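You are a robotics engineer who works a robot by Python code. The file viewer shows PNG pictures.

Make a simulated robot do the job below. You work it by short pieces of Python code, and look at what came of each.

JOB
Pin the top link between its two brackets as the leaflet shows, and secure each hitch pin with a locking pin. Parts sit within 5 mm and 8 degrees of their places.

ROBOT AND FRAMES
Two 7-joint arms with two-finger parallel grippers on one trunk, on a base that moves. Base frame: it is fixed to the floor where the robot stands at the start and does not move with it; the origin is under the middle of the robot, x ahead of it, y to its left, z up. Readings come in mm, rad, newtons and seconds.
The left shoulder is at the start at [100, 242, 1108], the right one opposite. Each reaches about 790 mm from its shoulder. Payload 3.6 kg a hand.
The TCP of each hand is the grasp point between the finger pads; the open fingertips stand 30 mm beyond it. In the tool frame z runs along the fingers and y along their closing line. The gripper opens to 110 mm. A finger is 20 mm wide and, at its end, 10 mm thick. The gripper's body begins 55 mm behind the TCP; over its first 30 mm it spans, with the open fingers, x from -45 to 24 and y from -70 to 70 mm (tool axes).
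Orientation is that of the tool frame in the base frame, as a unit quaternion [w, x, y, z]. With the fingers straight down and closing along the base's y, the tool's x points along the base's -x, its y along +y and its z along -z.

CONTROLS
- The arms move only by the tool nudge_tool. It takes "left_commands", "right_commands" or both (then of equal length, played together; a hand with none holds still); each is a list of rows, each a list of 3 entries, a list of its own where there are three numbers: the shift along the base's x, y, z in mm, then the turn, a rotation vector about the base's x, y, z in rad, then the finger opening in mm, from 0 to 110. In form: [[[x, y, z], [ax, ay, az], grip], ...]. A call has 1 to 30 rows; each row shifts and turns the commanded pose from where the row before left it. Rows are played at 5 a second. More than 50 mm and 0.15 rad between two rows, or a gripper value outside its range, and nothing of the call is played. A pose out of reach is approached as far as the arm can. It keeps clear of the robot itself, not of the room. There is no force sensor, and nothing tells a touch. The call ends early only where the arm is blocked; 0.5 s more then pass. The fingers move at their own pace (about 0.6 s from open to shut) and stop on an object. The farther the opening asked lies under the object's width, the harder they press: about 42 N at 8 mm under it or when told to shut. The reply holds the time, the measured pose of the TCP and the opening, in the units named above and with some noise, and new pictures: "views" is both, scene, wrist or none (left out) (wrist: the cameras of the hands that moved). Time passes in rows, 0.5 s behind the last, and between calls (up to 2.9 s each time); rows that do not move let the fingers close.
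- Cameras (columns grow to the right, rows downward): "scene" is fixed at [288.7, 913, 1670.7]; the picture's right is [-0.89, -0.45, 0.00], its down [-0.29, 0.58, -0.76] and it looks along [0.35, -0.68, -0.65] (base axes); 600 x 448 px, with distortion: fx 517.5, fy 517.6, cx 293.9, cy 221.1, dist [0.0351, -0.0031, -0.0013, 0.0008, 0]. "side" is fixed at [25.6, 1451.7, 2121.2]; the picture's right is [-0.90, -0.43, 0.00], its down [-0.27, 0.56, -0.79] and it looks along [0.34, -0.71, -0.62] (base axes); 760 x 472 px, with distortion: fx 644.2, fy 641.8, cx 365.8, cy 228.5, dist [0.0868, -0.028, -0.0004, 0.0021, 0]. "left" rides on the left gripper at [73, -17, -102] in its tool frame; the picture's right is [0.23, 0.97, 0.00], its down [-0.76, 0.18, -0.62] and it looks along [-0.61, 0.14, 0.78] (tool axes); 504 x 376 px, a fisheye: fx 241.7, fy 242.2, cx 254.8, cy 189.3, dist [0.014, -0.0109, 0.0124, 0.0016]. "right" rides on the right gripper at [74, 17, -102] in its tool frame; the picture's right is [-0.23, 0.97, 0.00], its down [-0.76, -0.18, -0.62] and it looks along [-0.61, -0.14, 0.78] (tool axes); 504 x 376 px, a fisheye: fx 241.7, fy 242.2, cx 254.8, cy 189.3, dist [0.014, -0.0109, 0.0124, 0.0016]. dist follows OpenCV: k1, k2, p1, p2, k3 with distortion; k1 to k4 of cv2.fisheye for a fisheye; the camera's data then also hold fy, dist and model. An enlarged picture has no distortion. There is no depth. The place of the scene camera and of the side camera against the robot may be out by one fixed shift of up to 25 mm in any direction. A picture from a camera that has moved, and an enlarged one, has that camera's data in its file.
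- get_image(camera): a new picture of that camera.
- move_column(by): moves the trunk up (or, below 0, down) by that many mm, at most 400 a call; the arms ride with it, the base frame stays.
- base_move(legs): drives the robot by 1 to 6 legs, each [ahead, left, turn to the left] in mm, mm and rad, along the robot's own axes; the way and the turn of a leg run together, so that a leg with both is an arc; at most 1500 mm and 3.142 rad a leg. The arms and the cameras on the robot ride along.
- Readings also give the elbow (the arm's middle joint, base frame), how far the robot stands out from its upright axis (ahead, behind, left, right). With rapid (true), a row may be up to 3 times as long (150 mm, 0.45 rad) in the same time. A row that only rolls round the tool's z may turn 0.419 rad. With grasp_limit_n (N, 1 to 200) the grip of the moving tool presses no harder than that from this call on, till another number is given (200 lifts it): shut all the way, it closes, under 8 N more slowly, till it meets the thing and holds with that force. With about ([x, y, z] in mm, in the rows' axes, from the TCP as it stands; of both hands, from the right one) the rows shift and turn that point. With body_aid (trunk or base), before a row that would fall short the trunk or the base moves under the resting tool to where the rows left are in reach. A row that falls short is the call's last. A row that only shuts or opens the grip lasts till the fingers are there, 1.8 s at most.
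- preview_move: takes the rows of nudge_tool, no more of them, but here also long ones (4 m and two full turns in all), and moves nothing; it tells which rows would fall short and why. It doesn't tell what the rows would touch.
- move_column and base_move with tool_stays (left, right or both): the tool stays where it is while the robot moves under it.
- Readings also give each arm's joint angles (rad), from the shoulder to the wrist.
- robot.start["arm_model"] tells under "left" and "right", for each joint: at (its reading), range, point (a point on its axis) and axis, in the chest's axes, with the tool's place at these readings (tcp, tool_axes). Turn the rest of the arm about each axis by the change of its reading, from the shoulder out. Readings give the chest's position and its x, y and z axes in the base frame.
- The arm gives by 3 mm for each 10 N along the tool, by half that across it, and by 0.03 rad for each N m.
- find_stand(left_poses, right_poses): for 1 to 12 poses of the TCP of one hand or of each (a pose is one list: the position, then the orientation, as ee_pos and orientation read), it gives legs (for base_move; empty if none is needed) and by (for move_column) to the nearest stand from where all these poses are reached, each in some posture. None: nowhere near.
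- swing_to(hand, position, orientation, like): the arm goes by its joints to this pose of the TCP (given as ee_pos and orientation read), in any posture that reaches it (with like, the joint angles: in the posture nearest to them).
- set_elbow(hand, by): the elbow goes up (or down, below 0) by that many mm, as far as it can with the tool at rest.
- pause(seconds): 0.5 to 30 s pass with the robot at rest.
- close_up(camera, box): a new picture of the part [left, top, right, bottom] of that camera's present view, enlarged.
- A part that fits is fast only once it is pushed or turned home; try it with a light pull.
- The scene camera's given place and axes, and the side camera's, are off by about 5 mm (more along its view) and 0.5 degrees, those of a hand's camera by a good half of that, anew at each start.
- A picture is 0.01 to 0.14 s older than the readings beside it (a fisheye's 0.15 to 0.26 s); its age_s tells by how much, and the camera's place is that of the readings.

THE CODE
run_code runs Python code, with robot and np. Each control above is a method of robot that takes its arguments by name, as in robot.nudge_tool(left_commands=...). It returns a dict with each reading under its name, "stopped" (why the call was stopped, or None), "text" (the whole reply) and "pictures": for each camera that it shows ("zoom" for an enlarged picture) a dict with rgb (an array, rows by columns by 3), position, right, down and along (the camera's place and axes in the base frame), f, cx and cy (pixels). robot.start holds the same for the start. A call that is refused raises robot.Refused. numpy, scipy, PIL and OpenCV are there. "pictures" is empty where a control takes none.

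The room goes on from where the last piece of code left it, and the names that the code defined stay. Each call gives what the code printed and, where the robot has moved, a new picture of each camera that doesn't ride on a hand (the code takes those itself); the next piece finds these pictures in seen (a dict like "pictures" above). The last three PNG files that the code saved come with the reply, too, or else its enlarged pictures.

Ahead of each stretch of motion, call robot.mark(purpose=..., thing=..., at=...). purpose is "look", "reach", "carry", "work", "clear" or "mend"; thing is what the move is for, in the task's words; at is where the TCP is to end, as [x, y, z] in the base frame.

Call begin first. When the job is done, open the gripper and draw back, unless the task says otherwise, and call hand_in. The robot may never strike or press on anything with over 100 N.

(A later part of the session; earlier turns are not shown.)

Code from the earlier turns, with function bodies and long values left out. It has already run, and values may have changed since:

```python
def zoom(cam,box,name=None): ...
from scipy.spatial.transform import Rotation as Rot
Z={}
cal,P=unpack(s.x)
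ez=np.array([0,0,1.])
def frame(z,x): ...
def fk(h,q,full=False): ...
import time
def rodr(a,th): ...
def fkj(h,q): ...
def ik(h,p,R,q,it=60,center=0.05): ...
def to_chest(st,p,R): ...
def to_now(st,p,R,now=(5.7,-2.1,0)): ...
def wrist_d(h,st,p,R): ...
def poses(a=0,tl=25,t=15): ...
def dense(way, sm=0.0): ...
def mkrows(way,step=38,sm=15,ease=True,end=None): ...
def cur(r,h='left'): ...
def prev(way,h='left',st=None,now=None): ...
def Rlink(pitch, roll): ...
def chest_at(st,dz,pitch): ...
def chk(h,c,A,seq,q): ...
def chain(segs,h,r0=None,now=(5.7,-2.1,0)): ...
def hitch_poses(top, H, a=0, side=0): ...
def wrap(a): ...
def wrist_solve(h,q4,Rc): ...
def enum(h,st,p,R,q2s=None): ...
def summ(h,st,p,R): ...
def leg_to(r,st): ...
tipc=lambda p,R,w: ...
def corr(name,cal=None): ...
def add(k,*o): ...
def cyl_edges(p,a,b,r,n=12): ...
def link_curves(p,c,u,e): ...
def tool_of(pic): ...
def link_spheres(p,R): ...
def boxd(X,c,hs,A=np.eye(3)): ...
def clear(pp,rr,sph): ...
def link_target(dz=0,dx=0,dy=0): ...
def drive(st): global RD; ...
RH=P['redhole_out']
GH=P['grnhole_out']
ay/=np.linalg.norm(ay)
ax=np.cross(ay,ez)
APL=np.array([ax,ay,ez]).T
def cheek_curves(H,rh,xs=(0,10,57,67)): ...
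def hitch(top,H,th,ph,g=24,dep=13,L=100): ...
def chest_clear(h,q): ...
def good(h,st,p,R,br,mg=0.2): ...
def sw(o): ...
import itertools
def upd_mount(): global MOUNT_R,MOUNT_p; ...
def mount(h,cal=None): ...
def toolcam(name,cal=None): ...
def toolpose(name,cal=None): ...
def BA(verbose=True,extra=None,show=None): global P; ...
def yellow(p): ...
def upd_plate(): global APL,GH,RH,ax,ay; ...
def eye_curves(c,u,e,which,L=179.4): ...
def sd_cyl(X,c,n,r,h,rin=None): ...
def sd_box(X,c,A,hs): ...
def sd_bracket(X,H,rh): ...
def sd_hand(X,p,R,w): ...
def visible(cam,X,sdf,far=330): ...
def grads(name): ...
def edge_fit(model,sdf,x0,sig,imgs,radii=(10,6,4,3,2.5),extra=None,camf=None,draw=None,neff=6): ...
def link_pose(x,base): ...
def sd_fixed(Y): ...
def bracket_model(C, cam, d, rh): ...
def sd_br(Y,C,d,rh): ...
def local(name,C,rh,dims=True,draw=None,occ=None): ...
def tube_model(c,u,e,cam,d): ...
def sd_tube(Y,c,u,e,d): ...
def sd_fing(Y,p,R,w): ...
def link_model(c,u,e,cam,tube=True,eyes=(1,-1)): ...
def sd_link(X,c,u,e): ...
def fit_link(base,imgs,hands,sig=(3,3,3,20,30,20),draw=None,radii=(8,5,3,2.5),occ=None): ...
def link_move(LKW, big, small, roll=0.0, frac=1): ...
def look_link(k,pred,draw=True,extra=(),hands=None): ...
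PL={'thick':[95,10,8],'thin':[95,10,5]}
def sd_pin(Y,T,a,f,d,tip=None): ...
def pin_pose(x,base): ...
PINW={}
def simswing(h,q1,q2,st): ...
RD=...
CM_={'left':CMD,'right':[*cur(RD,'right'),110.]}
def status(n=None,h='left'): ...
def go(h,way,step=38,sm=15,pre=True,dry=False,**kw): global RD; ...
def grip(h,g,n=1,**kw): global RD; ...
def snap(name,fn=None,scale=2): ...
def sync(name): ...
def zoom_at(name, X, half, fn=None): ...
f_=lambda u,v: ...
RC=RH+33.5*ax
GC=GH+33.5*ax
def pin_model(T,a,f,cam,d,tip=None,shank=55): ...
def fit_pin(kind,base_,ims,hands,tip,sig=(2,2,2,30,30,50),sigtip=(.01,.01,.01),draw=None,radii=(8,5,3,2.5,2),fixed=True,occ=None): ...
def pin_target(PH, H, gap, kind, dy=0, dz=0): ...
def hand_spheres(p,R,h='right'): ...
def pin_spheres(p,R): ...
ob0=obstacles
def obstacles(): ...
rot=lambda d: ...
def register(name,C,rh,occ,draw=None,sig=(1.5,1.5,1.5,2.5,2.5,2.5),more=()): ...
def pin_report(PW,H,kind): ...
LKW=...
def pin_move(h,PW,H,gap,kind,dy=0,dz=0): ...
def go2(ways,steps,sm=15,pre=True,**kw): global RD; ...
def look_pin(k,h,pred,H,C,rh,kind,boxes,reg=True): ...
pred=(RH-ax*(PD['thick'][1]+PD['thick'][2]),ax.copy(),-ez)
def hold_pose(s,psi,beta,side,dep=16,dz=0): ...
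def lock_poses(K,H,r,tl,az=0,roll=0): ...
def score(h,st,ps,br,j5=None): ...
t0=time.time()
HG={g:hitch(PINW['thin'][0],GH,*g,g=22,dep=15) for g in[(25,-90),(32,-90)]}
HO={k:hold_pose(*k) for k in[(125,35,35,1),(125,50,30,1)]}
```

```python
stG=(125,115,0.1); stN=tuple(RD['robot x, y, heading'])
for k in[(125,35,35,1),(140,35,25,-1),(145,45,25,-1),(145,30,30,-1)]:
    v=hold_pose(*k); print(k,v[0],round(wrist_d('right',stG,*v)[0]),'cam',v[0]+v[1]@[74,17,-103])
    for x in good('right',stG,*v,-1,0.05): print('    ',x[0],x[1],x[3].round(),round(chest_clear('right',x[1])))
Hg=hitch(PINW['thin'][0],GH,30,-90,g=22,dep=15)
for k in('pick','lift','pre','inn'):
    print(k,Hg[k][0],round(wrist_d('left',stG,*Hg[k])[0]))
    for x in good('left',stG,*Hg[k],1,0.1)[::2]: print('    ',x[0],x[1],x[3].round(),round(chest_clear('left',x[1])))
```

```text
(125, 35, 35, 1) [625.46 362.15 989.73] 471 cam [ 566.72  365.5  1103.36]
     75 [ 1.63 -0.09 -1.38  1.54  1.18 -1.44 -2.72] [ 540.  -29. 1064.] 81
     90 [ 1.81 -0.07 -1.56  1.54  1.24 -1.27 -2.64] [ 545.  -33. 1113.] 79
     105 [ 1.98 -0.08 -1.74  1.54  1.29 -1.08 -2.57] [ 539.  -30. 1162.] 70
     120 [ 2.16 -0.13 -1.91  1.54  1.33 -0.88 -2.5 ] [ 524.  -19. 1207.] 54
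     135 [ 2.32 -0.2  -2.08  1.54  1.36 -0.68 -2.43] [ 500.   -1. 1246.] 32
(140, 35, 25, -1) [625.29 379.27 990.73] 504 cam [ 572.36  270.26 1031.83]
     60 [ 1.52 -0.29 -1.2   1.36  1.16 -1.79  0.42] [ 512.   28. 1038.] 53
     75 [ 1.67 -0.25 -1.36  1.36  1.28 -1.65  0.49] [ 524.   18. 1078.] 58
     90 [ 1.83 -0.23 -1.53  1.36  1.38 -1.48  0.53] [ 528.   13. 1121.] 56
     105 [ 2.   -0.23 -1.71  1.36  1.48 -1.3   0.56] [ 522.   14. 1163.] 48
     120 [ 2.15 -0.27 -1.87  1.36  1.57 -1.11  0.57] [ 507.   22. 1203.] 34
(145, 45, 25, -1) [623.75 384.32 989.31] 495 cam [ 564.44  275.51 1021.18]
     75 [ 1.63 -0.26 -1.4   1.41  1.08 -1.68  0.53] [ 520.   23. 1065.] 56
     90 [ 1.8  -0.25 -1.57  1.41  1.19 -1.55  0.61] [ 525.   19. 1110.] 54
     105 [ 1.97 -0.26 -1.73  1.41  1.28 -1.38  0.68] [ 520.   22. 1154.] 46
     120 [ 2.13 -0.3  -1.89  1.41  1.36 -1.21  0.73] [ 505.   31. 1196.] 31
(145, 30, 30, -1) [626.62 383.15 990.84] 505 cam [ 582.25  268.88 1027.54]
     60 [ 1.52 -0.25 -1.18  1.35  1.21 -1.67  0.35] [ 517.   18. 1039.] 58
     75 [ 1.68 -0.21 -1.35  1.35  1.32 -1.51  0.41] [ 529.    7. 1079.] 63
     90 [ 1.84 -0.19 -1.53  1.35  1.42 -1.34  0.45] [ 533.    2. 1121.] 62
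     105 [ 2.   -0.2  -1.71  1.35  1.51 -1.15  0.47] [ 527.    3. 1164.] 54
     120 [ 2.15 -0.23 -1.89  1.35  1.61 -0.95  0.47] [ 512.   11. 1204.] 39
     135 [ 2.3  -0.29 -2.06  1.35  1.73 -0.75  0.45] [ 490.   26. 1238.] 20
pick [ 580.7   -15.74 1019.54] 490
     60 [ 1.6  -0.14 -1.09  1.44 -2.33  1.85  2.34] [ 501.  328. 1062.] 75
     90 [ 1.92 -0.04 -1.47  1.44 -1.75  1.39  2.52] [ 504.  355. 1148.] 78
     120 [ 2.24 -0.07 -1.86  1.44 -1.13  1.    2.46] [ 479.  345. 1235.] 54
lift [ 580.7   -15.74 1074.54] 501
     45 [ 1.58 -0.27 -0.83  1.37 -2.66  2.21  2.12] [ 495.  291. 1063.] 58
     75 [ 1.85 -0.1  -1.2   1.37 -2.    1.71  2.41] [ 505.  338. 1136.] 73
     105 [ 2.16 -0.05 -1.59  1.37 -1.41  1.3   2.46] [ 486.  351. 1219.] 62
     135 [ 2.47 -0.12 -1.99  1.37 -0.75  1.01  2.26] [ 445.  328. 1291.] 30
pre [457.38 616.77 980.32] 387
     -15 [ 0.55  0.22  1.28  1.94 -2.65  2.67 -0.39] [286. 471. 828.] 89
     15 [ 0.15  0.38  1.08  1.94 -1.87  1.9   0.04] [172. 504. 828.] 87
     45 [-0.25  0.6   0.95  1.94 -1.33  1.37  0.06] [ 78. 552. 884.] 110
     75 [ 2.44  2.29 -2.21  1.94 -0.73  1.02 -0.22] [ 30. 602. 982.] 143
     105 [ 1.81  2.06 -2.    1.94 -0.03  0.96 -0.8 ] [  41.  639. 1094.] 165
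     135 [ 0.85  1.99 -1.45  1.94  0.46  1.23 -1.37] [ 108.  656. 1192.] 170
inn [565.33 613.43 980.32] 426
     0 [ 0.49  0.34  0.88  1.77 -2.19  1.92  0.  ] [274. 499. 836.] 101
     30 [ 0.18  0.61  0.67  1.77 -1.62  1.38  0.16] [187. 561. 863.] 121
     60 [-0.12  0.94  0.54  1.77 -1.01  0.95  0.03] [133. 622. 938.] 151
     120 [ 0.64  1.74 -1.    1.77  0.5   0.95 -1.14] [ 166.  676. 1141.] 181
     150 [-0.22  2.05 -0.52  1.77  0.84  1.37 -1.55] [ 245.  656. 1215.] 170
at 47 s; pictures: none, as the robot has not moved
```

```python
def prev2(seq):
    # seq: list of (stand, {'left':(p,R), 'right':(p,R)}); a hand left out holds still relative to the robot
    now=tuple(RD['robot x, y, heading']); last={h:(CM_[h][0],CM_[h][1]) for h in CM_}; cm={'left_commands':[],'right_commands':[]}
    for st,d in seq:
        for h in last:
            p,R=to_now(st or now,*d[h][:2],now=now) if h in d else last[h]
            cm[h+'_commands'].append([[float(a) for a in p-last[h][0]],[float(a) for a in Rot.from_matrix(R@last[h][1].T).as_rotvec()],40.]); last[h]=(p,R)
    return robot.preview_move(**cm)['text']
CR=CM_['right'];CL=CM_['left']
def plan(stG,th=30,hold=(125,35,35,1)):
    Hg=hitch(PINW['thin'][0],GH,th,-90,g=22,dep=15); ho=hold_pose(*hold,dz=-3.5)
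    Rmid=frame([0.3,0.45,-0.85],[1,0,0.3])
    rot=lambda d:rodr(ay,np.radians(90-d))@Hg['pre'][1]
    seq=[(None,{'right':(CR[0]-CR[1][:,2]*50,CR[1])}),(None,{'right':(np.array([490,60,1110.]),rodr(ay,0.6)@CR[1])}),(stG,{'right':(np.array([560,-190,1150.]),Rmid)}),
     (None,{'left':(CL[0]-CL[1][:,2]*70,CL[1])}),(None,{'left':(np.array([490,250,1090.]),Rlink(0.8,np.pi))}),
     (stG,{'left':(Hg['pick'][0]-Hg['pick'][1][:,2]*100,Hg['pick'][1])}),(stG,{'left':Hg['pick']}),(stG,{'left':(Hg['pick'][0]+[0,0,62],Hg['pick'][1])}),
     (stG,{'left':(np.array([570,170,1140.]),rot(35))}),(stG,{'left':(np.array([520,480,1110.]),rot(70))}),(stG,{'left':(Hg['pre'][0]+[-8,0,25],rot(90))}),(stG,{'left':Hg['pre']}),
     (stG,{'right':(ho[0]-ho[1][:,2]*110,ho[1])}),(stG,{'right':ho}),(stG,{'left':Hg['inn']})]
    return seq
for st in[(125,115,0.1),(110,110,0.2),(100,100,0.15)]:
    for th in(30,20): print(st,th,prev2(plan(st,th)))
```

```text
(125, 115, 0.1) 30 every row is in reach
(125, 115, 0.1) 20 left hand would fall short: row 10, 11, 12, 13, 14, 15 (row 10: joint 4 at its end (1 is at the shoulder); short by 166.0 mm and 0.332 rad; another posture of the arm reaches the last pose; with body_aid the robot looks for a place from which the rows are in reach)
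(110, 110, 0.2) 30 every row is in reach
(110, 110, 0.2) 20 every row is in reach
(100, 100, 0.15) 30 every row is in reach
(100, 100, 0.15) 20 every row is in reach
at 47 s; pictures: scene, side
```

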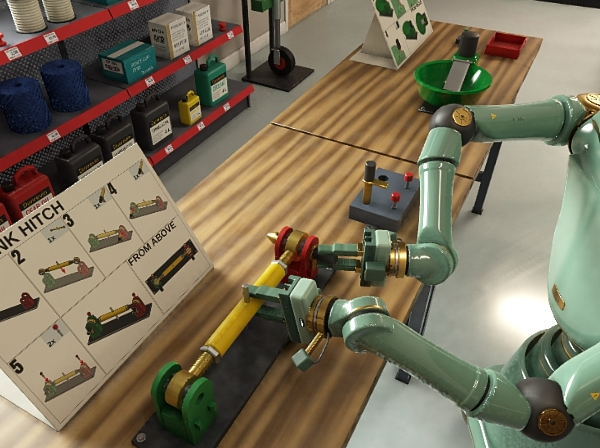

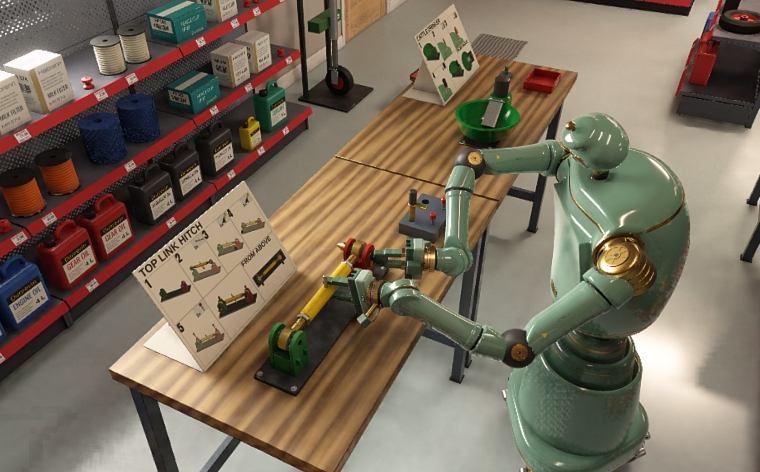

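```python
stG=(110,105,0.16); seq=plan(stG,30); print(prev2(seq))
park=to_now(stG,*seq[2][1]['right'],now=stN); print(park[0])
robot.mark(purpose='clear',thing='thick hitch pin',at=[float(a) for a in park[0]])
w=[(CR[0]-CR[1][:,2]*25,CR[1],36),(CR[0]-CR[1][:,2]*65+[0,0,5],CR[1],48),(np.array([495,70,1100.]),rodr(ay,0.6)@CR[1],54),(*park,56)]
Ps,Rs,_=dense([tuple(CR)]+w,15); print(clear(Ps[50::8],Rs.as_matrix()[50::8],lambda p,R:hand_spheres(p,R)))
go('right',w,step=38,dry=True);
```

```text
every row is in reach
[ 502.43 -244.76 1150.  ]
{'red': 52, 'grn': 342, 'thin': 74, 'block': 67, 'leaf': 277, 'table': 17, 'thinflag': 90, 'lhand': 117}
21 every row is in reach
at 47 s; pictures: scene, side
```

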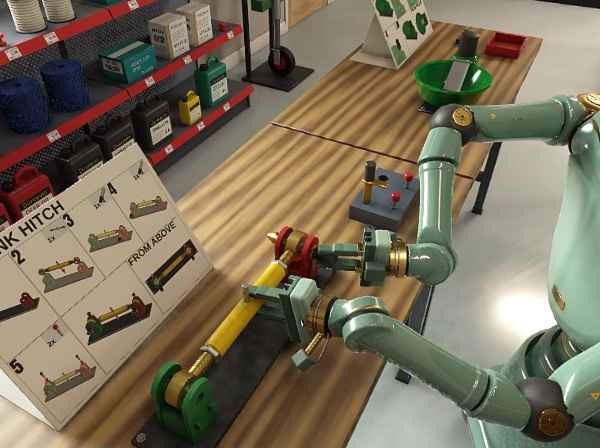

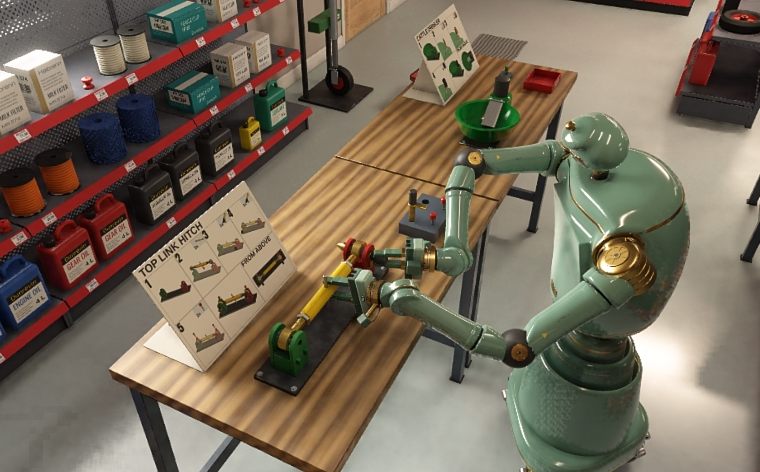

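```python
grip('right',35)
go('right',w,step=38)
Z['s18_p']=zoom('scene',[255,210,365,295],'a.png'); Z['d18_p']=zoom('side',[330,222,415,285]); snap('l18_0'); TL=(*toolpose('l18_0'),33.4)
PWR,_=fit_pin('thick',pred,['s18_p','d18_p'],{'left':TL},PL['thick'],sig=(3,.5,.5,10,30,10),occ=lambda Y:sd_link(Y,*LKW)); pin_report(PWR,RH,'thick')
Z['s18_g']=zoom('scene',[135,345,235,440]); Z['d18_g']=zoom('side',[255,303,335,383])
LKW=fit_link(LKW,['s18_p','d18_p','s18_g','d18_g'],{'left':TL},sig=(1,.5,1.5,10,10,10),radii=(6,4,3,2))
```

```text
right rows None t 47.4 stopped None tcp [554.8 239.2 977.6] -cmd [ 1.17 -0.21 -0.62] rot(mrad) [ 1.11 -4.42  1.27] grip 35.1
 q [1.916, -0.119, -2.164, 1.442, 0.778, -1.85, 1.159] elbow [431.9, -75.4, 1130.5] chest [60.2, -52.3, 1113.3]
right rows 21 t 53.1 stopped None tcp [ 504.2 -244.3 1151.6] -cmd [1.77 0.46 1.6 ] rot(mrad) [2.75 8.58 0.11] grip 56.5
 q [2.149, 1.536, -1.176, 2.033, 2.763, -2.035, -1.686] elbow [344.0, -531.5, 1129.8] chest [61.5, -53.8, 1110.9]
{'s18_p': (208, 0.36), 'd18_p': (149, 0.47)}
x [-0.84  0.44 -0.31 -0.36 -8.34 13.63  0.   -0.    0.  ] sd [0.19 0.35 0.35 9.95 3.59 3.54 0.01 0.01 0.01]
collar [-0.84  0.78 -0.11] tip [97.44  2.12  0.71] flag roll(mrad) 0
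{'s18_p': (111, 0.56), 'd18_p': (138, 0.58), 's18_g': (118, 0.64), 'd18_g': (166, 0.53)}
big [ 0.55 -0.58 -0.85] small [ 0.44 -0.56  0.81] e [-1000.    -0.     1.] sd [0.23 0.29 0.4  1.02 4.15 0.64]
at 53 s; pictures: scene, side, a.png
```

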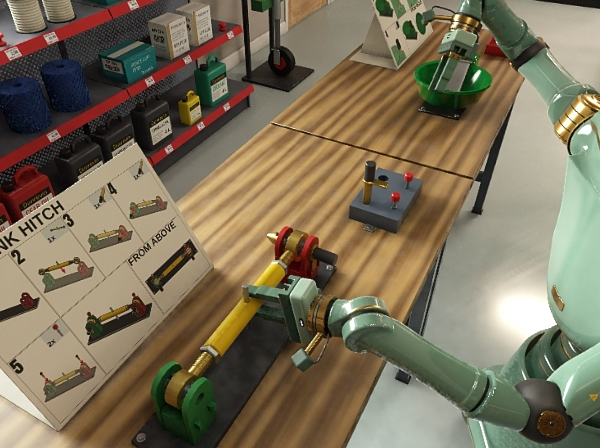

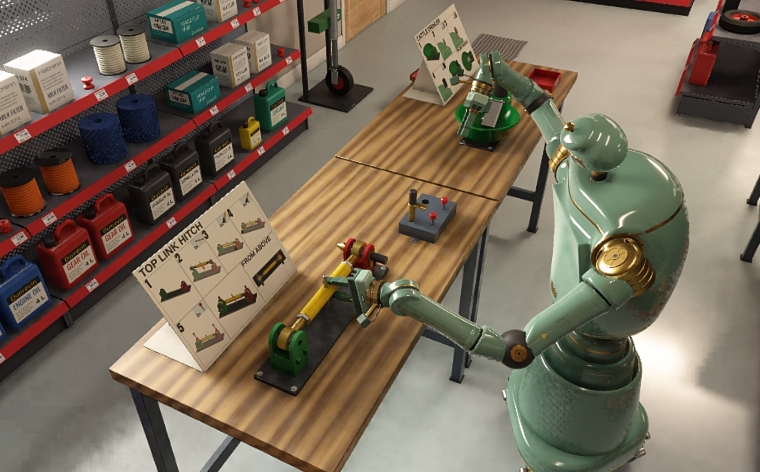

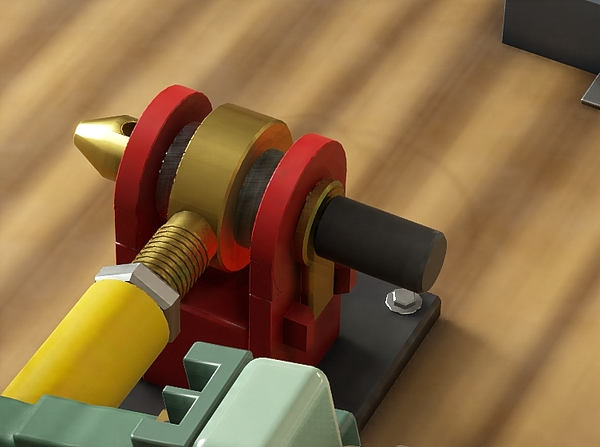

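```python
CL=CM_['left']; dR=rodr(ax,-0.030); p=RC+dR@(CL[0]-RC)-1.5*ez
robot.mark(purpose='carry',thing='top link',at=[float(a) for a in p])
go('left',[(p,dR@CL[1],0)],step=5)
Z['s19_g']=zoom('scene',[135,345,235,440]); Z['d19_g']=zoom('side',[255,303,335,383]); Z['s19_p']=zoom('scene',[255,210,365,295]); Z['d19_p']=zoom('side',[330,222,415,285]); snap('l19_0'); TL=(*toolpose('l19_0'),33.4)
c,u,e=LKW; LKW=fit_link((RC+dR@(c-RC),dR@u,dR@e),['s19_p','d19_p','s19_g','d19_g'],{'left':TL},sig=(1,.5,1.5,10,10,10),radii=(8,4,3,2),draw={'s19_g':'a.png'})
Hg=hitch(PINW['thin'][0],GH,30,-90,g=22,dep=15); CL=CM_['left']
lp=to_now(stG,Hg['pick'][0]-Hg['pick'][1][:,2]*110,Hg['pick'][1],now=stN); print(lp[0])
wl=[(CL[0]-CL[1][:,2]*30,CL[1],54),(CL[0]-CL[1][:,2]*75,CL[1],54),(np.array([490,270,1100.]),Rlink(0.85,np.pi),50),(*lp,46)]
ob1=obstacles
def obstacles():
    o=ob1(); o.pop('lhand'); o['redpin']=(RH-25*ax,np.array([25,17,17]),APL); return o
Ps,Rs,_=dense([tuple(CL)]+wl,15); print(clear(Ps[50::8],Rs.as_matrix()[50::8],lambda p,R:hand_spheres(p,R,'left')))
go('left',wl,step=38,dry=True);
bp=[to_now(stN,*lp,now=tuple(np.array(stN)*(1-s)+np.array(stG)*s)) for s in np.linspace(0,1,12)]; print(clear([b[0] for b in bp],[b[1] for b in bp],lambda p,R:hand_spheres(p,R,'left')))
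```

```text
left rows 2 t 54.1 stopped None tcp [616.  405.7 980.6] -cmd [-0.8  -0.56  0.61] rot(mrad) [10.96 -1.5   3.02] grip 33.4
 q [1.114, 0.354, -0.524, 1.269, -2.541, 0.677, 1.304] elbow [152.4, 361.5, 940.0] chest [60.5, -53.0, 1110.6]
{'s19_p': (121, 0.52), 'd19_p': (133, 0.52), 's19_g': (107, 0.46), 'd19_g': (169, 0.5)}
big [ 0.21 -0.56 -0.96] small [ 0.18 -0.6  -7.68] e [-1000.     0.     1.] sd [0.23 0.29 0.4  1.04 4.06 0.65]
[ 457.66  -18.82 1114.8 ]
{'red': 79, 'grn': 146, 'thin': 96, 'block': 123, 'leaf': 222, 'table': 46, 'thinflag': 108, 'redpin': 58}
16 every row is in reach
{'red': 142, 'grn': 414, 'thin': 59, 'block': 125, 'leaf': 311, 'table': 203, 'thinflag': 98, 'redpin': 157}
at 54 s; pictures: scene, side, a.png
```

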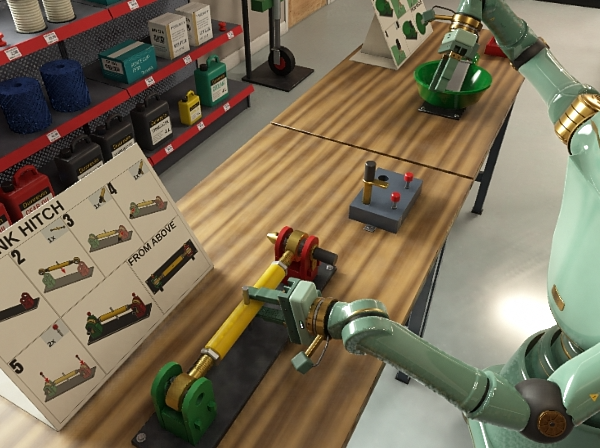

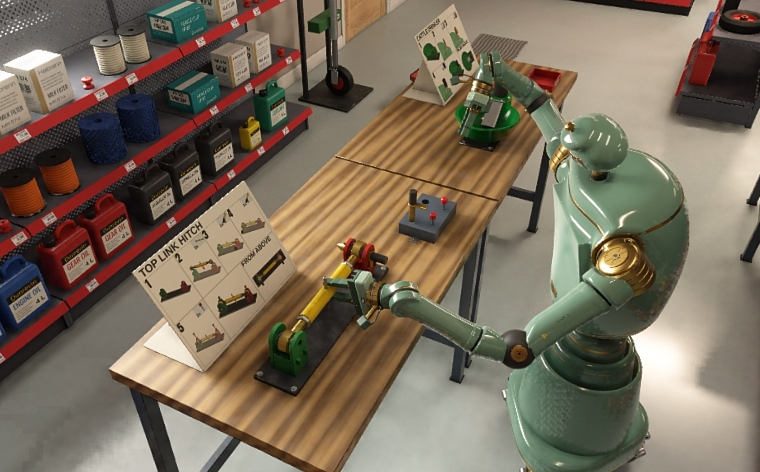

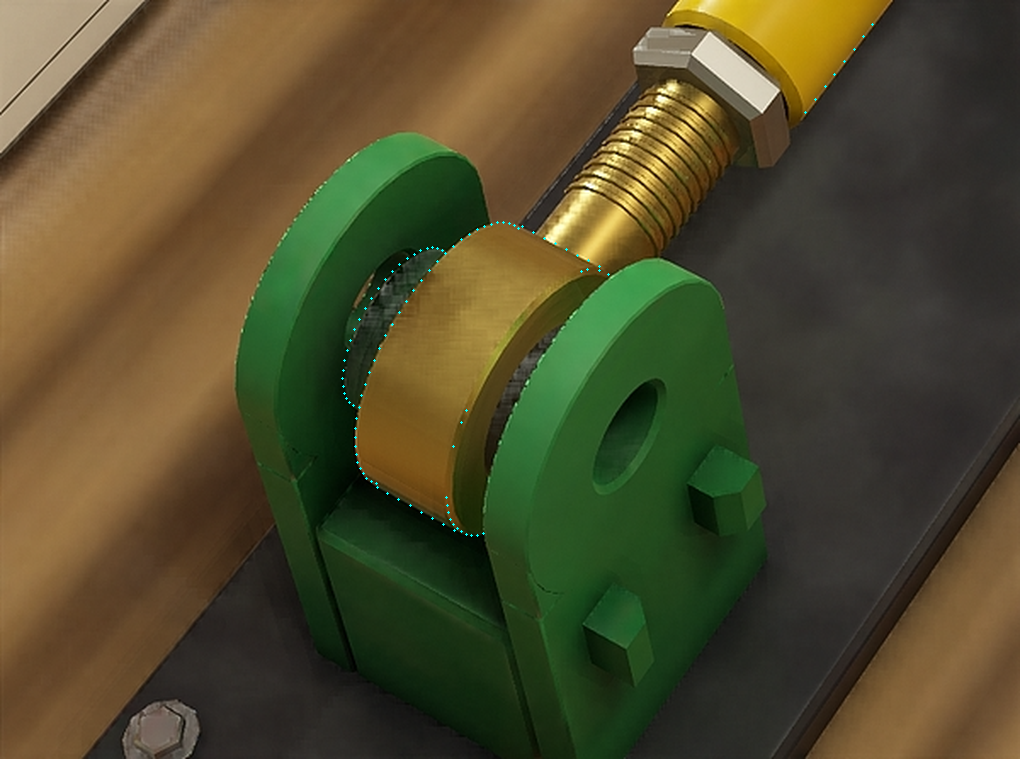

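```python
robot.mark(purpose='clear',thing='top link',at=[float(a) for a in wl[1][0]])
grip('left',50)
go('left',wl,step=38)
def drive(st):
    global RD,stN
    lg=leg_to(RD,st); print(lg); RD=robot.base_move(legs=[lg]); stN=tuple(RD['robot x, y, heading'])
    for h in CM_: CM_[h][0],CM_[h][1]=cur(RD,h); status(None,h)
    print(stN)
robot.mark(purpose='reach',thing='thin hitch pin',at=[float(a) for a in Hg['pick'][0]])
drive(stG)
snap('l20_0','a.png'); snap('r20_0','b.png');
```

```text
left rows None t 55.6 stopped None tcp [615.1 406.2 978.3] -cmd [-1.7  -0.06 -1.69] rot(mrad) [-4.31  3.47  1.59] grip 50.4
 q [1.117, 0.351, -0.524, 1.253, -2.524, 0.675, 1.297] elbow [152.1, 364.0, 941.1] chest [60.1, -55.1, 1109.6]
left rows 16 t 59.4 stopped None tcp [ 455.6  -21.5 1112.6] -cmd [-2.06 -2.68 -2.2 ] rot(mrad) [ 2.73  0.95 -2.39] grip 46.6
 q [1.77, -0.113, -0.935, 1.377, -2.29, 2.089, 2.159] elbow [275.9, 253.2, 1116.1] chest [59.9, -55.3, 1110.0]
[177.91011386089266, 151.38297721355235, -0.29300000000000004]
left rows None t 62.5 stopped None tcp [ 579.8   44.3 1113.7] -cmd [0. 0. 0.] rot(mrad) [0. 0. 0.] grip 46.6
 q [1.77, -0.113, -0.935, 1.379, -2.29, 2.089, 2.159] elbow [484.6, 354.4, 1114.3] chest [190.9, 121.7, 1111.4]
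right rows None t 62.5 stopped None tcp [ 561.9 -188.8 1151.7] -cmd [0. 0. 0.] rot(mrad) [0. 0. 0.] grip 56.5
 q [2.147, 1.538, -1.178, 2.033, 2.761, -2.033, -1.688] elbow [328.5, -415.7, 1132.2] chest [190.9, 121.7, 1111.4]
(111.6, 109.3, 0.166)
at 63 s; pictures: scene, side, a.png, b.png
```

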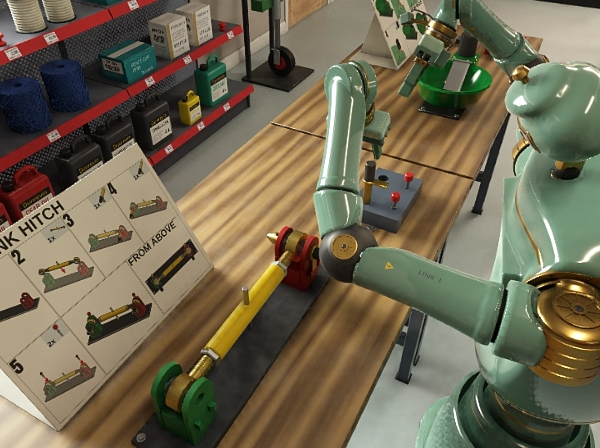

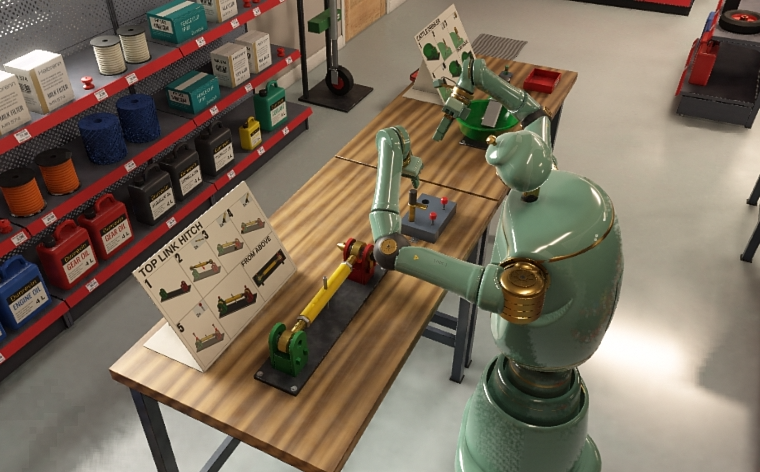

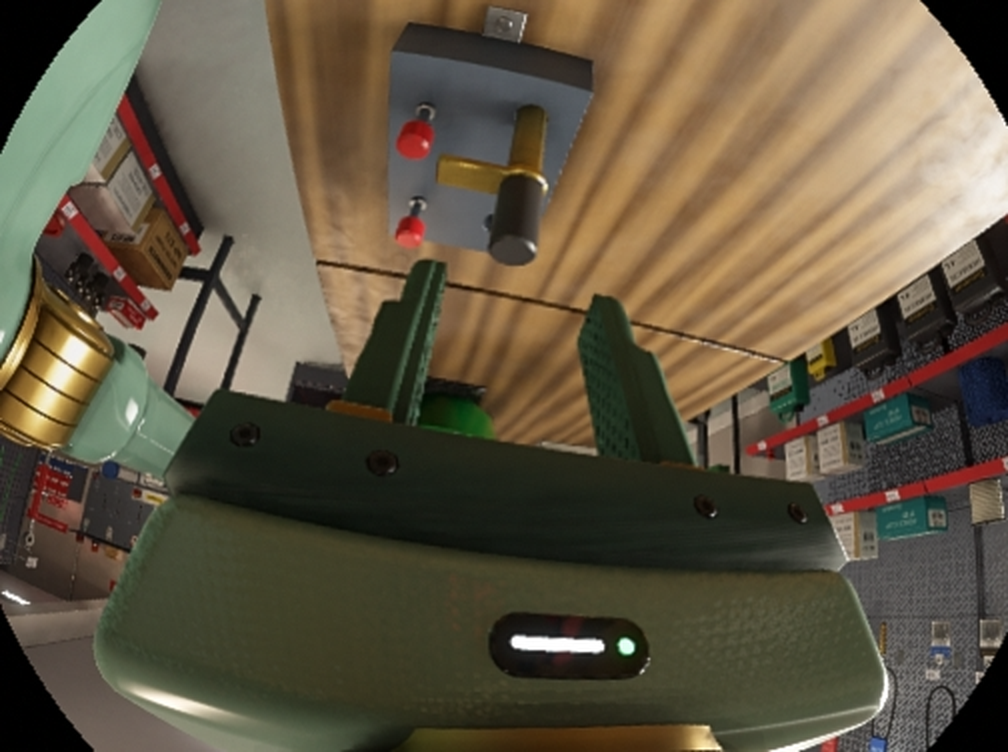

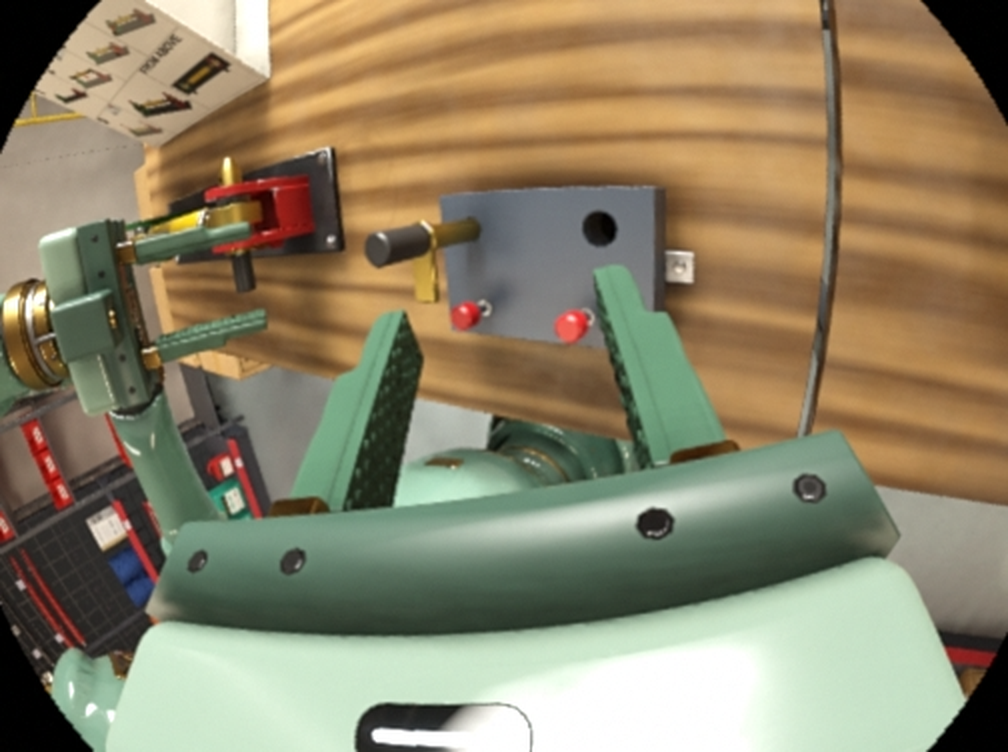

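```python
upd_mount()
T,a,f=PINW['thin']; zoom_at('l20_p',[T,T+105*a,P['knobA'],P['knobB'],P['c3'],P['c4']],10); zoom_at('r20_p',[P['knobA'],P['knobB'],P['c1'],P['c4'],P['c3']],10,'b.png'); zoom_at('r20_red',[RC+ax*65,RC-ax*80,RC-88*ez-60*ay,RC+30*ez],10,'c.png')
TL=(*toolpose('l20_0'),46.6)
PW2,_=fit_pin('thin',PINW['thin'],['l20_p'],{'left':TL},np.array([70,10,9.4]),sig=(1.5,1.5,1.5,3,3,10),draw={'l20_p':'a.png'},fixed=False)
print(PW2[0]-PINW['thin'][0])
sync('l20_0'); sync('r20_0')
def plan2(th=30,hold=(125,35,35,1)):
    s=plan(stN,th,hold); return [(None,d) for _,d in s[6:]]
print(prev2(plan2()))
```

```text
{'l20_p': (291, 0.28)}
x [ 0.04 -1.29 -0.55 -0.71  0.23  0.1  -0.    0.   -0.  ] sd [0.1  0.53 0.5  2.76 1.65 6.58 0.01 0.01 0.01]
[ 0.   -1.27 -0.55]
sync left [-0.38 -0.98  0.39] [-1.46 -0.6  -1.94]
sync right [-1.46  1.11  0.92] [ 0.58  1.23 -1.32]
every row is in reach
at 63 s; pictures: scene, side, b.png, c.png, a.png
```

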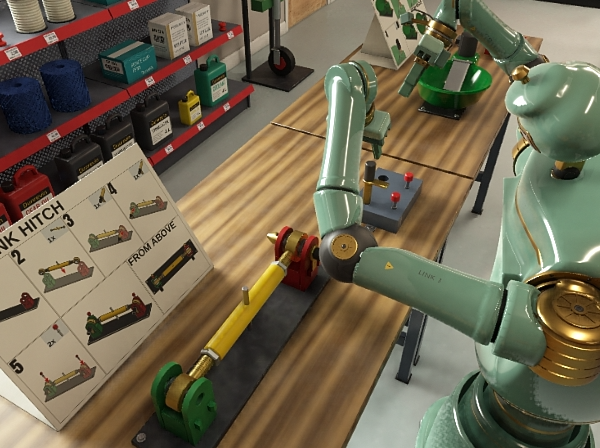

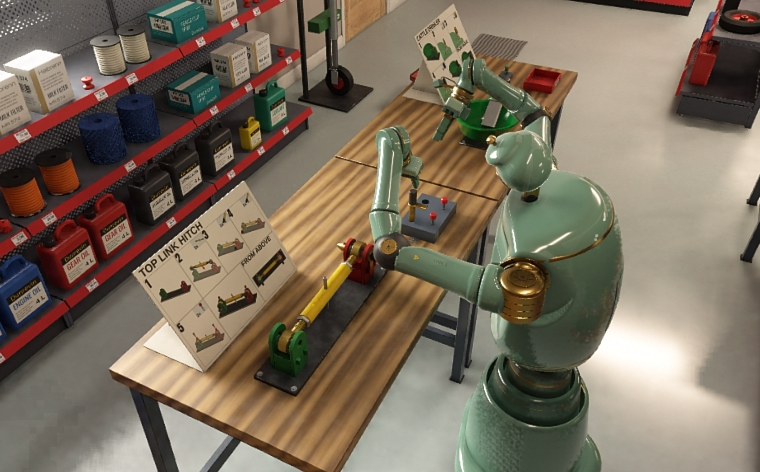

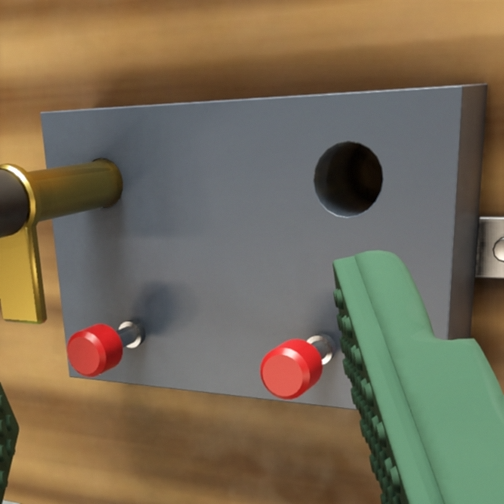

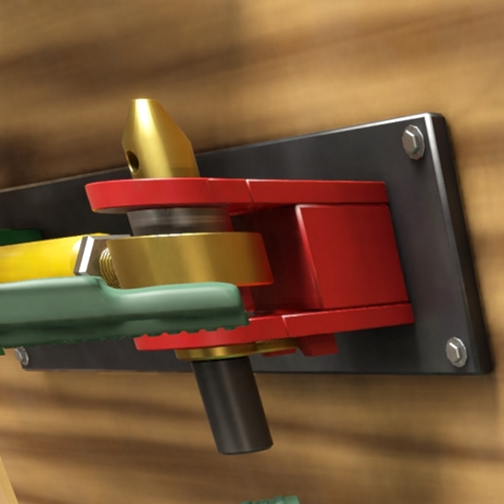

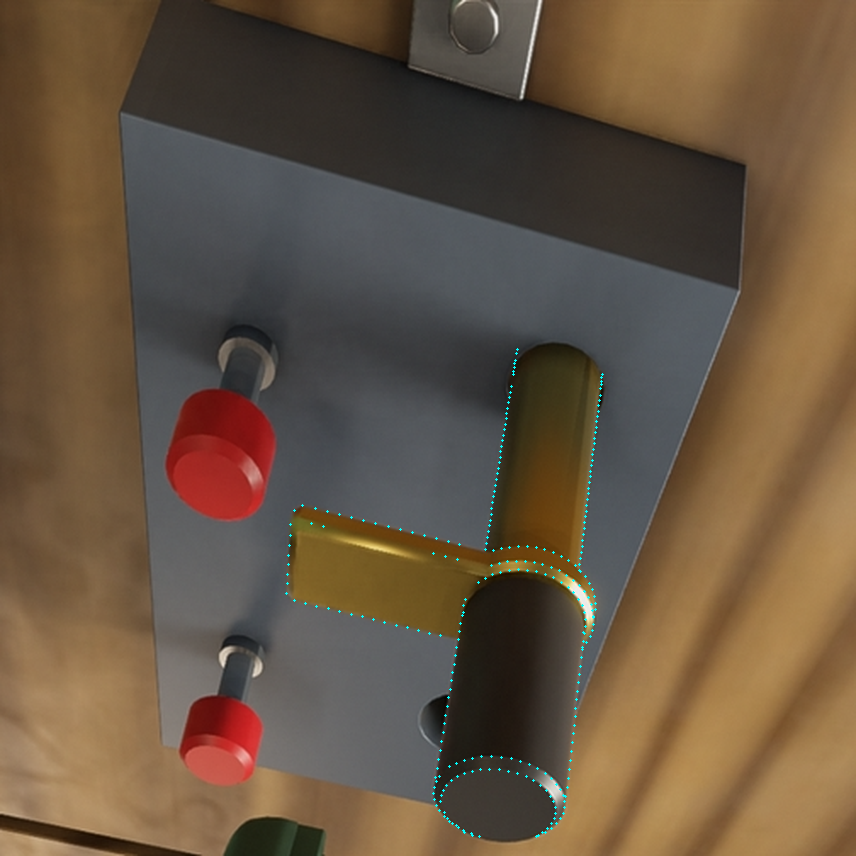

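```python
Hg=hitch(PINW['thin'][0]+[0,-0.6,-0.3],GH,30,-90,g=22,dep=15)
go('left',[(*Hg['pick'],42)],step=26)
grip('left',0)
snap('l21_0')
robot.mark(purpose='carry',thing='thin hitch pin',at=[float(a) for a in Hg['pre'][0]])
C=CM_['left']; go('left',[(C[0]+[0,0,60],C[1],0)],step=20)
snap('l22_0'); snap('r22_0'); T=PINW['thin'][0]+60*ez
zoom_at('l22_p',[T,T-150*ez,T-46*ez-48*ax],14); zoom_at('r22_p',[T,T-150*ez,T-46*ez-48*ax],10); zoom_at('s22_p',[T,T-150*ez,T-46*ez-48*ax],14)
TL=(*toolpose('l22_0'),RD['left_grip_width']); TR=(*toolpose('r22_0'),56.5)
PW,TIP=fit_pin('thin',(T,-ez,PINW['thin'][2]),['l22_p','r22_p','s22_p'],{'left':TL,'right':TR},np.array([98.3,16,3.5]),sigtip=(2,4,2),draw={'l22_p':'a.png','r22_p':'b.png','s22_p':'c.png'},fixed=False); print(PW,TIP)
```

```text
left rows 6 t 64.3 stopped None tcp [ 581.   -16.9 1018.5] -cmd [ 0.3  -0.56 -0.74] rot(mrad) [-5.78  1.33  2.73] grip 42.3
 q [1.593, -0.216, -1.072, 1.335, -2.34, 1.857, 2.244] elbow [477.2, 319.8, 1063.0] chest [188.8, 119.0, 1113.1]
left rows None t 64.9 stopped None tcp [ 581.4  -17.2 1018.8] -cmd [ 0.7  -0.86 -0.44] rot(mrad) [-2.68  1.65  4.11] grip 22.8
 q [1.597, -0.22, -1.072, 1.33, -2.34, 1.861, 2.244] elbow [477.1, 317.5, 1064.2] chest [189.0, 119.0, 1113.0]
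left rows 5 t 66.3 stopped None tcp [ 580.7  -16.4 1079.5] -cmd [-0.   -0.06  0.26] rot(mrad) [-3.05  1.29  2.72] grip 22.8
 q [1.738, -0.244, -1.016, 1.26, -2.279, 1.932, 2.222] elbow [478.8, 311.1, 1108.0] chest [189.1, 118.9, 1113.0]
{'l22_p': (259, 0.48), 'r22_p': (122, 0.85), 's22_p': (145, 0.67)}
x [ 0.18 -1.15  0.66 -1.35  2.25  1.62  0.72  0.25  1.46] sd [0.09 0.13 0.08 3.07 1.56 6.75 0.94 2.91 0.46]
(array([ 580.67,  -24.36, 1089.2 ]), array([-0., -0., -1.]), array([-1.  ,  0.02,  0.  ])) [99.02 16.25  4.96]
at 66 s; pictures: scene, side, a.png, b.png, c.png
```

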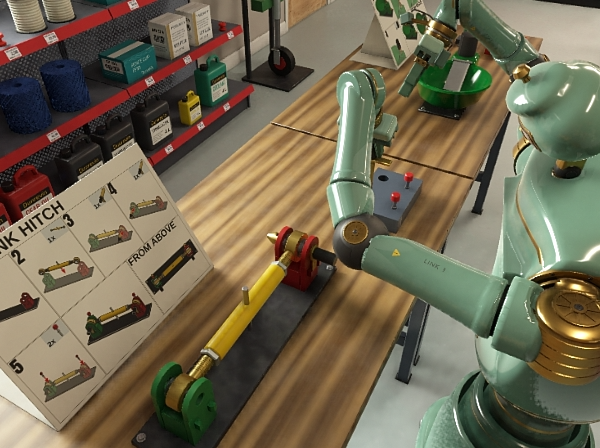

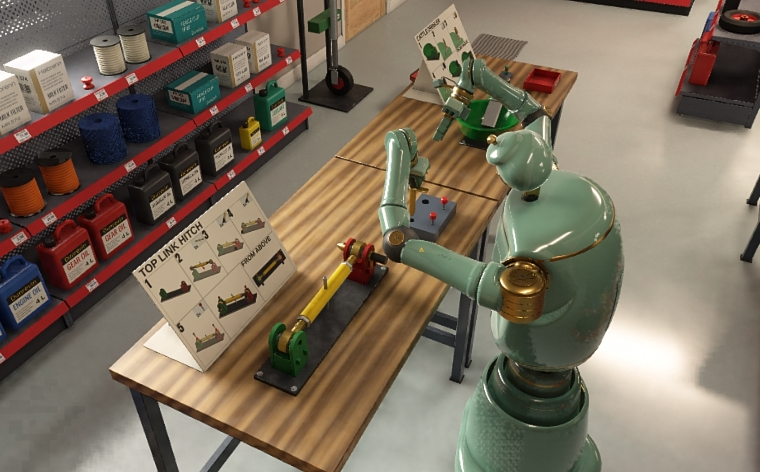

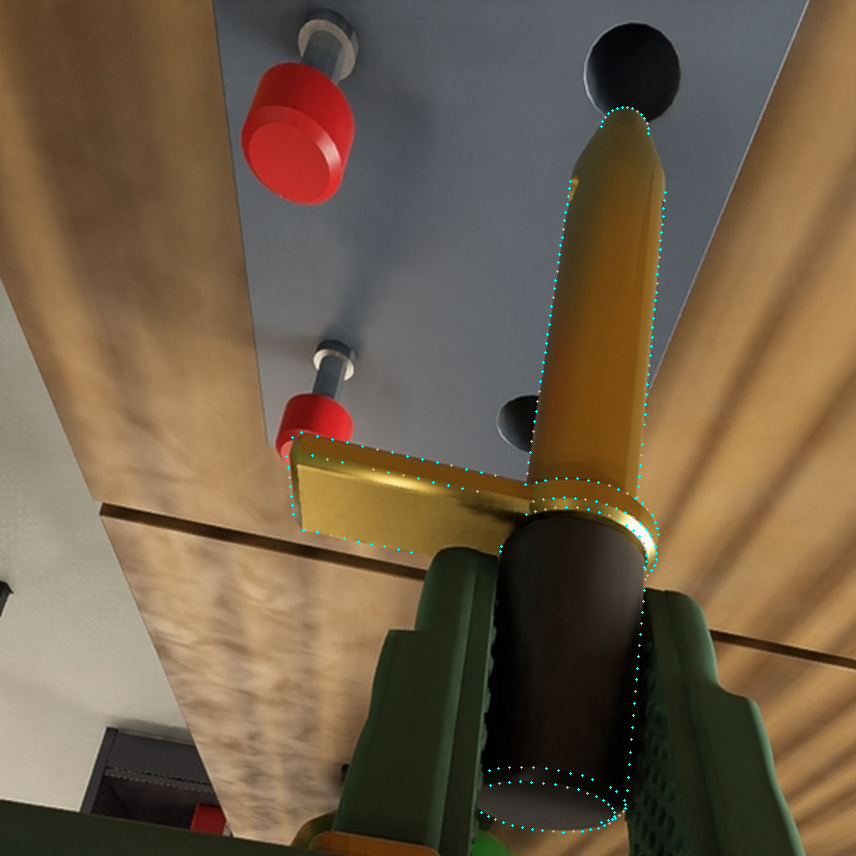

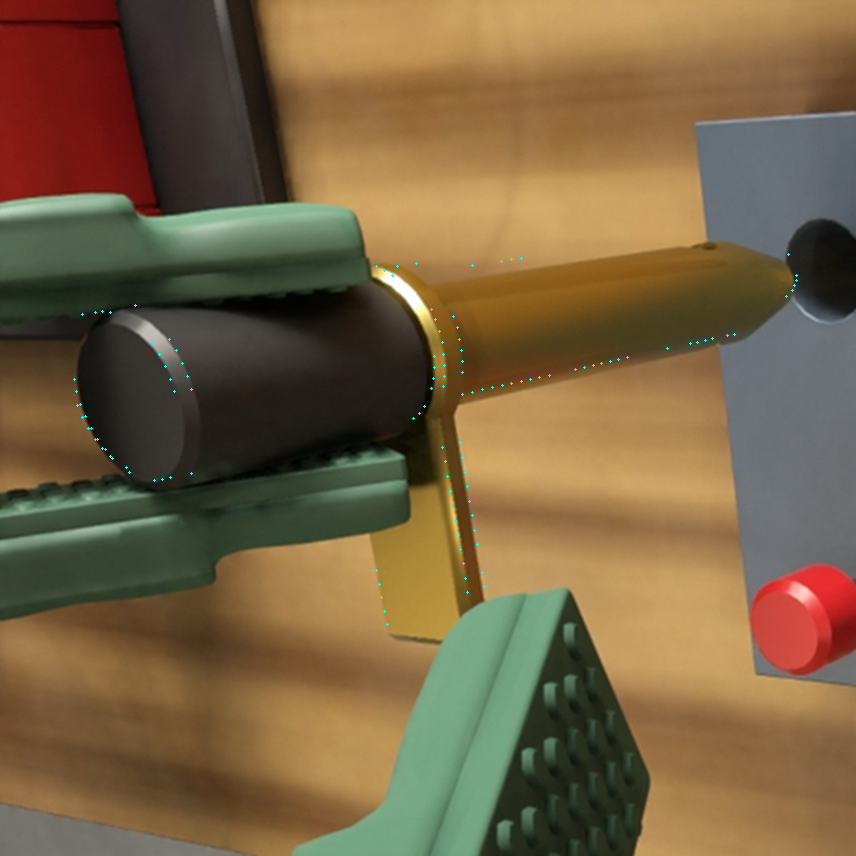

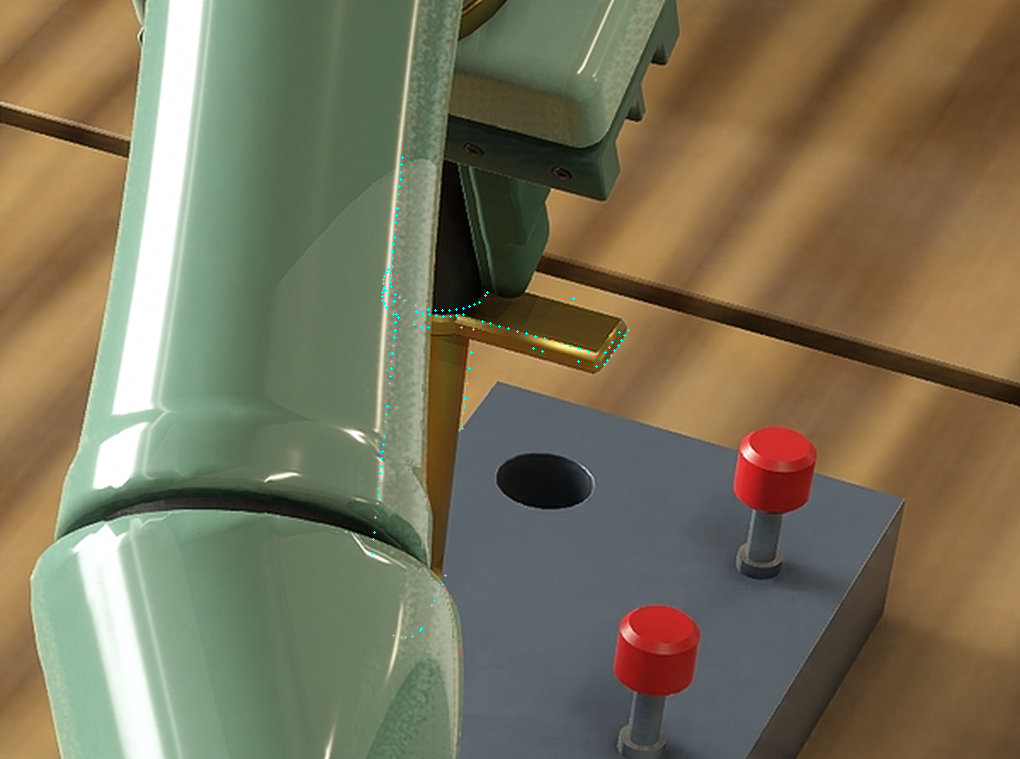

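```python
PL['thin']=np.array([98.5,17,4.6]); PH=(TL[1].T@(PW[0]-TL[0]),TL[1].T@PW[1],TL[1].T@PW[2]); print(PH)
sync('l22_0')
pre,Ri=pin_target(PH,GH,110,'thin'); rot=lambda d:rodr(ay,np.radians(90-d))@Ri
def obstacles():
    o=ob0(); o.pop('thick');o.pop('thin'); o['redpin']=(RH+25*ax,np.array([75,17,17]),APL); o['link']=((RC+GC)/2,np.array([19,150,22]),APL); o['bar']=((RC+GC)/2,np.array([6,6,55]),APL); return o
def pin_spheres(p,R):
    T,a,f=p+R@PH[0],R@PH[1],R@PH[2]; return [(T+z*a,12) for z in range(10,135,12)]+[(T+142*a,6),(T+46*a+38*f,12)]+hand_spheres(p,R,'left')
wc=[(np.array([572,40,1135.]),rot(15),0),(np.array([565,200,1150.]),rot(40),0),(np.array([515,480,1115.]),rot(72),0),(pre+[-10,0,40],rot(90),0),(pre-6*ax,Ri,0),(pre,Ri,0)]
Ps,Rs,_=dense([tuple(CM_['left'])]+wc,25); print(clear(Ps[40::8],Rs.as_matrix()[40::8],pin_spheres))
ho=hold_pose(125,35,35,1,dz=-3.4); hpre=(ho[0]-ho[1][:,2]*70,ho[1])
wr=[(np.array([565,150,1130.]),frame([0.42,0.53,-0.73],[0.3,0.7,0.5]),54),(*hpre,52)]
Ps,Rs,_=dense([tuple(CM_['right'])]+wr+[(*ho,52)],25); print(clear(Ps[::8],Rs.as_matrix()[::8],hand_spheres))
def go2(ways,steps,sm=15,pre=True,late=(),dry=False,**kw):
    global RD
    out={h:mkrows([tuple(CM_[h])]+[(np.array(p,float),R,g) for p,R,g in w],steps[h],sm) for h,w in ways.items()}
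    n=max(len(o[0]) for o in out.values()); assert n<=30,n; cm={}
    for h,o in out.items():
        k=n-len(o[0]); cm[h+'_commands']=[[[0,0,0],[0,0,0],float(CM_[h][2])]]*k+o[0] if h in late else o[0]+[[[0,0,0],[0,0,0],o[0][-1][2]]]*k
    if pre or dry:
        tx=robot.preview_move(**cm)['text']
        if dry: print({h:len(o[0]) for h,o in out.items()},tx); return out
        if 'every row' not in tx: print('NOT MOVED:',tx); return None
    RD=robot.nudge_tool(**cm,**kw)
    for h,o in out.items(): CM_[h][:]=[o[1][-1],o[2][-1],o[0][-1][2]]; status(n,h)
    return RD
o=go2({'left':wc,'right':wr},{'left':36,'right':40},sm=25,late=('right',),dry=True)
print(prev2([(None,{'left':w}) for w in wc]+[(None,{'right':w}) for w in wr+[ho]]+[(None,{'left':pin_target(PH,GH,0,'thin')})]))
```

```text
(array([-11.27,  -0.04,  -4.09]), array([ 0.5 , -0.  ,  0.86]), array([-0., -1.,  0.]))
sync left [ 0.24 -0.36  0.75] [-4.93  0.4   0.66]
{'red': 32, 'grn': 12, 'block': 10, 'leaf': 195, 'table': 21, 'redpin': 47, 'link': 33, 'bar': 25}
{'red': 18, 'grn': 188, 'block': 148, 'leaf': 165, 'table': 68, 'redpin': 5, 'link': -19, 'bar': 34}
{'left': 22, 'right': 15} every row is in reach
every row is in reach
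at 66 s; pictures: scene, side
```

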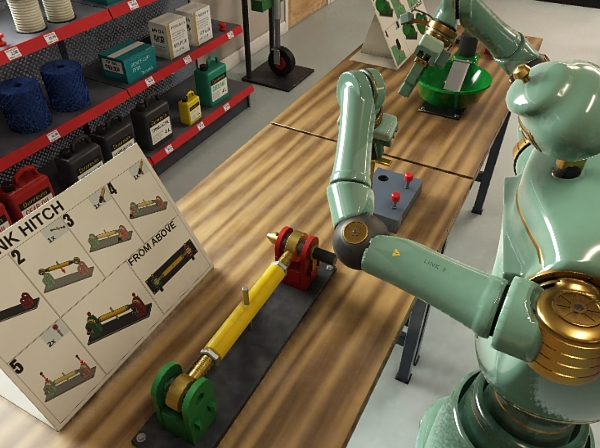

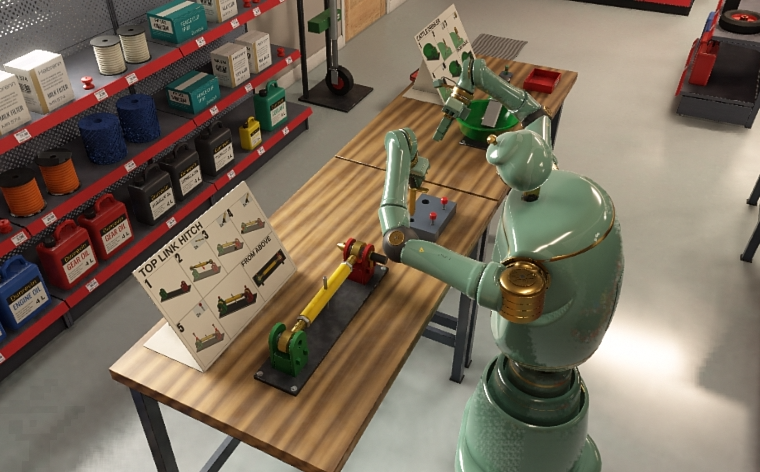

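```python
def body_pts(p,R):
    return [(p+R@np.array([x,y,z]),0) for x in(-45,-10,24) for y in np.linspace(-70,70,9) for z in(-55,-75,-95,-120)]+[(p+R@np.array([0,0,z]),52) for z in(-150,-190)]+[(p+R@np.array([x,y,z]),0) for x in(-10,10) for y in(-38,38) for z in(30,0,-30)]
for hk in[(125,35,35,1),(135,25,35,1),(140,25,32,1)]:
    ho=hold_pose(*hk,dz=-3.4); hpre=(ho[0]-ho[1][:,2]*70,ho[1]); wr=[(np.array([575,160,1135.]),frame(ho[1][:,2]+[0,-.05,-.05],[0.3,0.7,0.5]),54),(*hpre,52)]
    Ps,Rs,_=dense([tuple(CM_['right'])]+wr+[(*ho,52)],25); print(hk,clear(Ps[::-10][:25],Rs.as_matrix()[::-10][:25],body_pts))
    print(prev2([(None,{'left':w}) for w in wc]+[(None,{'right':w}) for w in wr+[ho]]+[(None,{'left':pin_target(PH,GH,0,'thin')})]),round(wrist_d('right',stN,*ho)[0]))
```

```text
(125, 35, 35, 1) {'red': 9, 'grn': 186, 'block': 202, 'leaf': 156, 'table': 59, 'redpin': 8, 'link': 0, 'bar': 37}
every row is in reach 468
(135, 25, 35, 1) {'red': 16, 'grn': 176, 'block': 205, 'leaf': 153, 'table': 63, 'redpin': 21, 'link': 2, 'bar': 33}
every row is in reach 492
(140, 25, 32, 1) {'red': 25, 'grn': 172, 'block': 211, 'leaf': 153, 'table': 63, 'redpin': 31, 'link': 6, 'bar': 30}
every row is in reach 502
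at 66 s; pictures: scene, side
```

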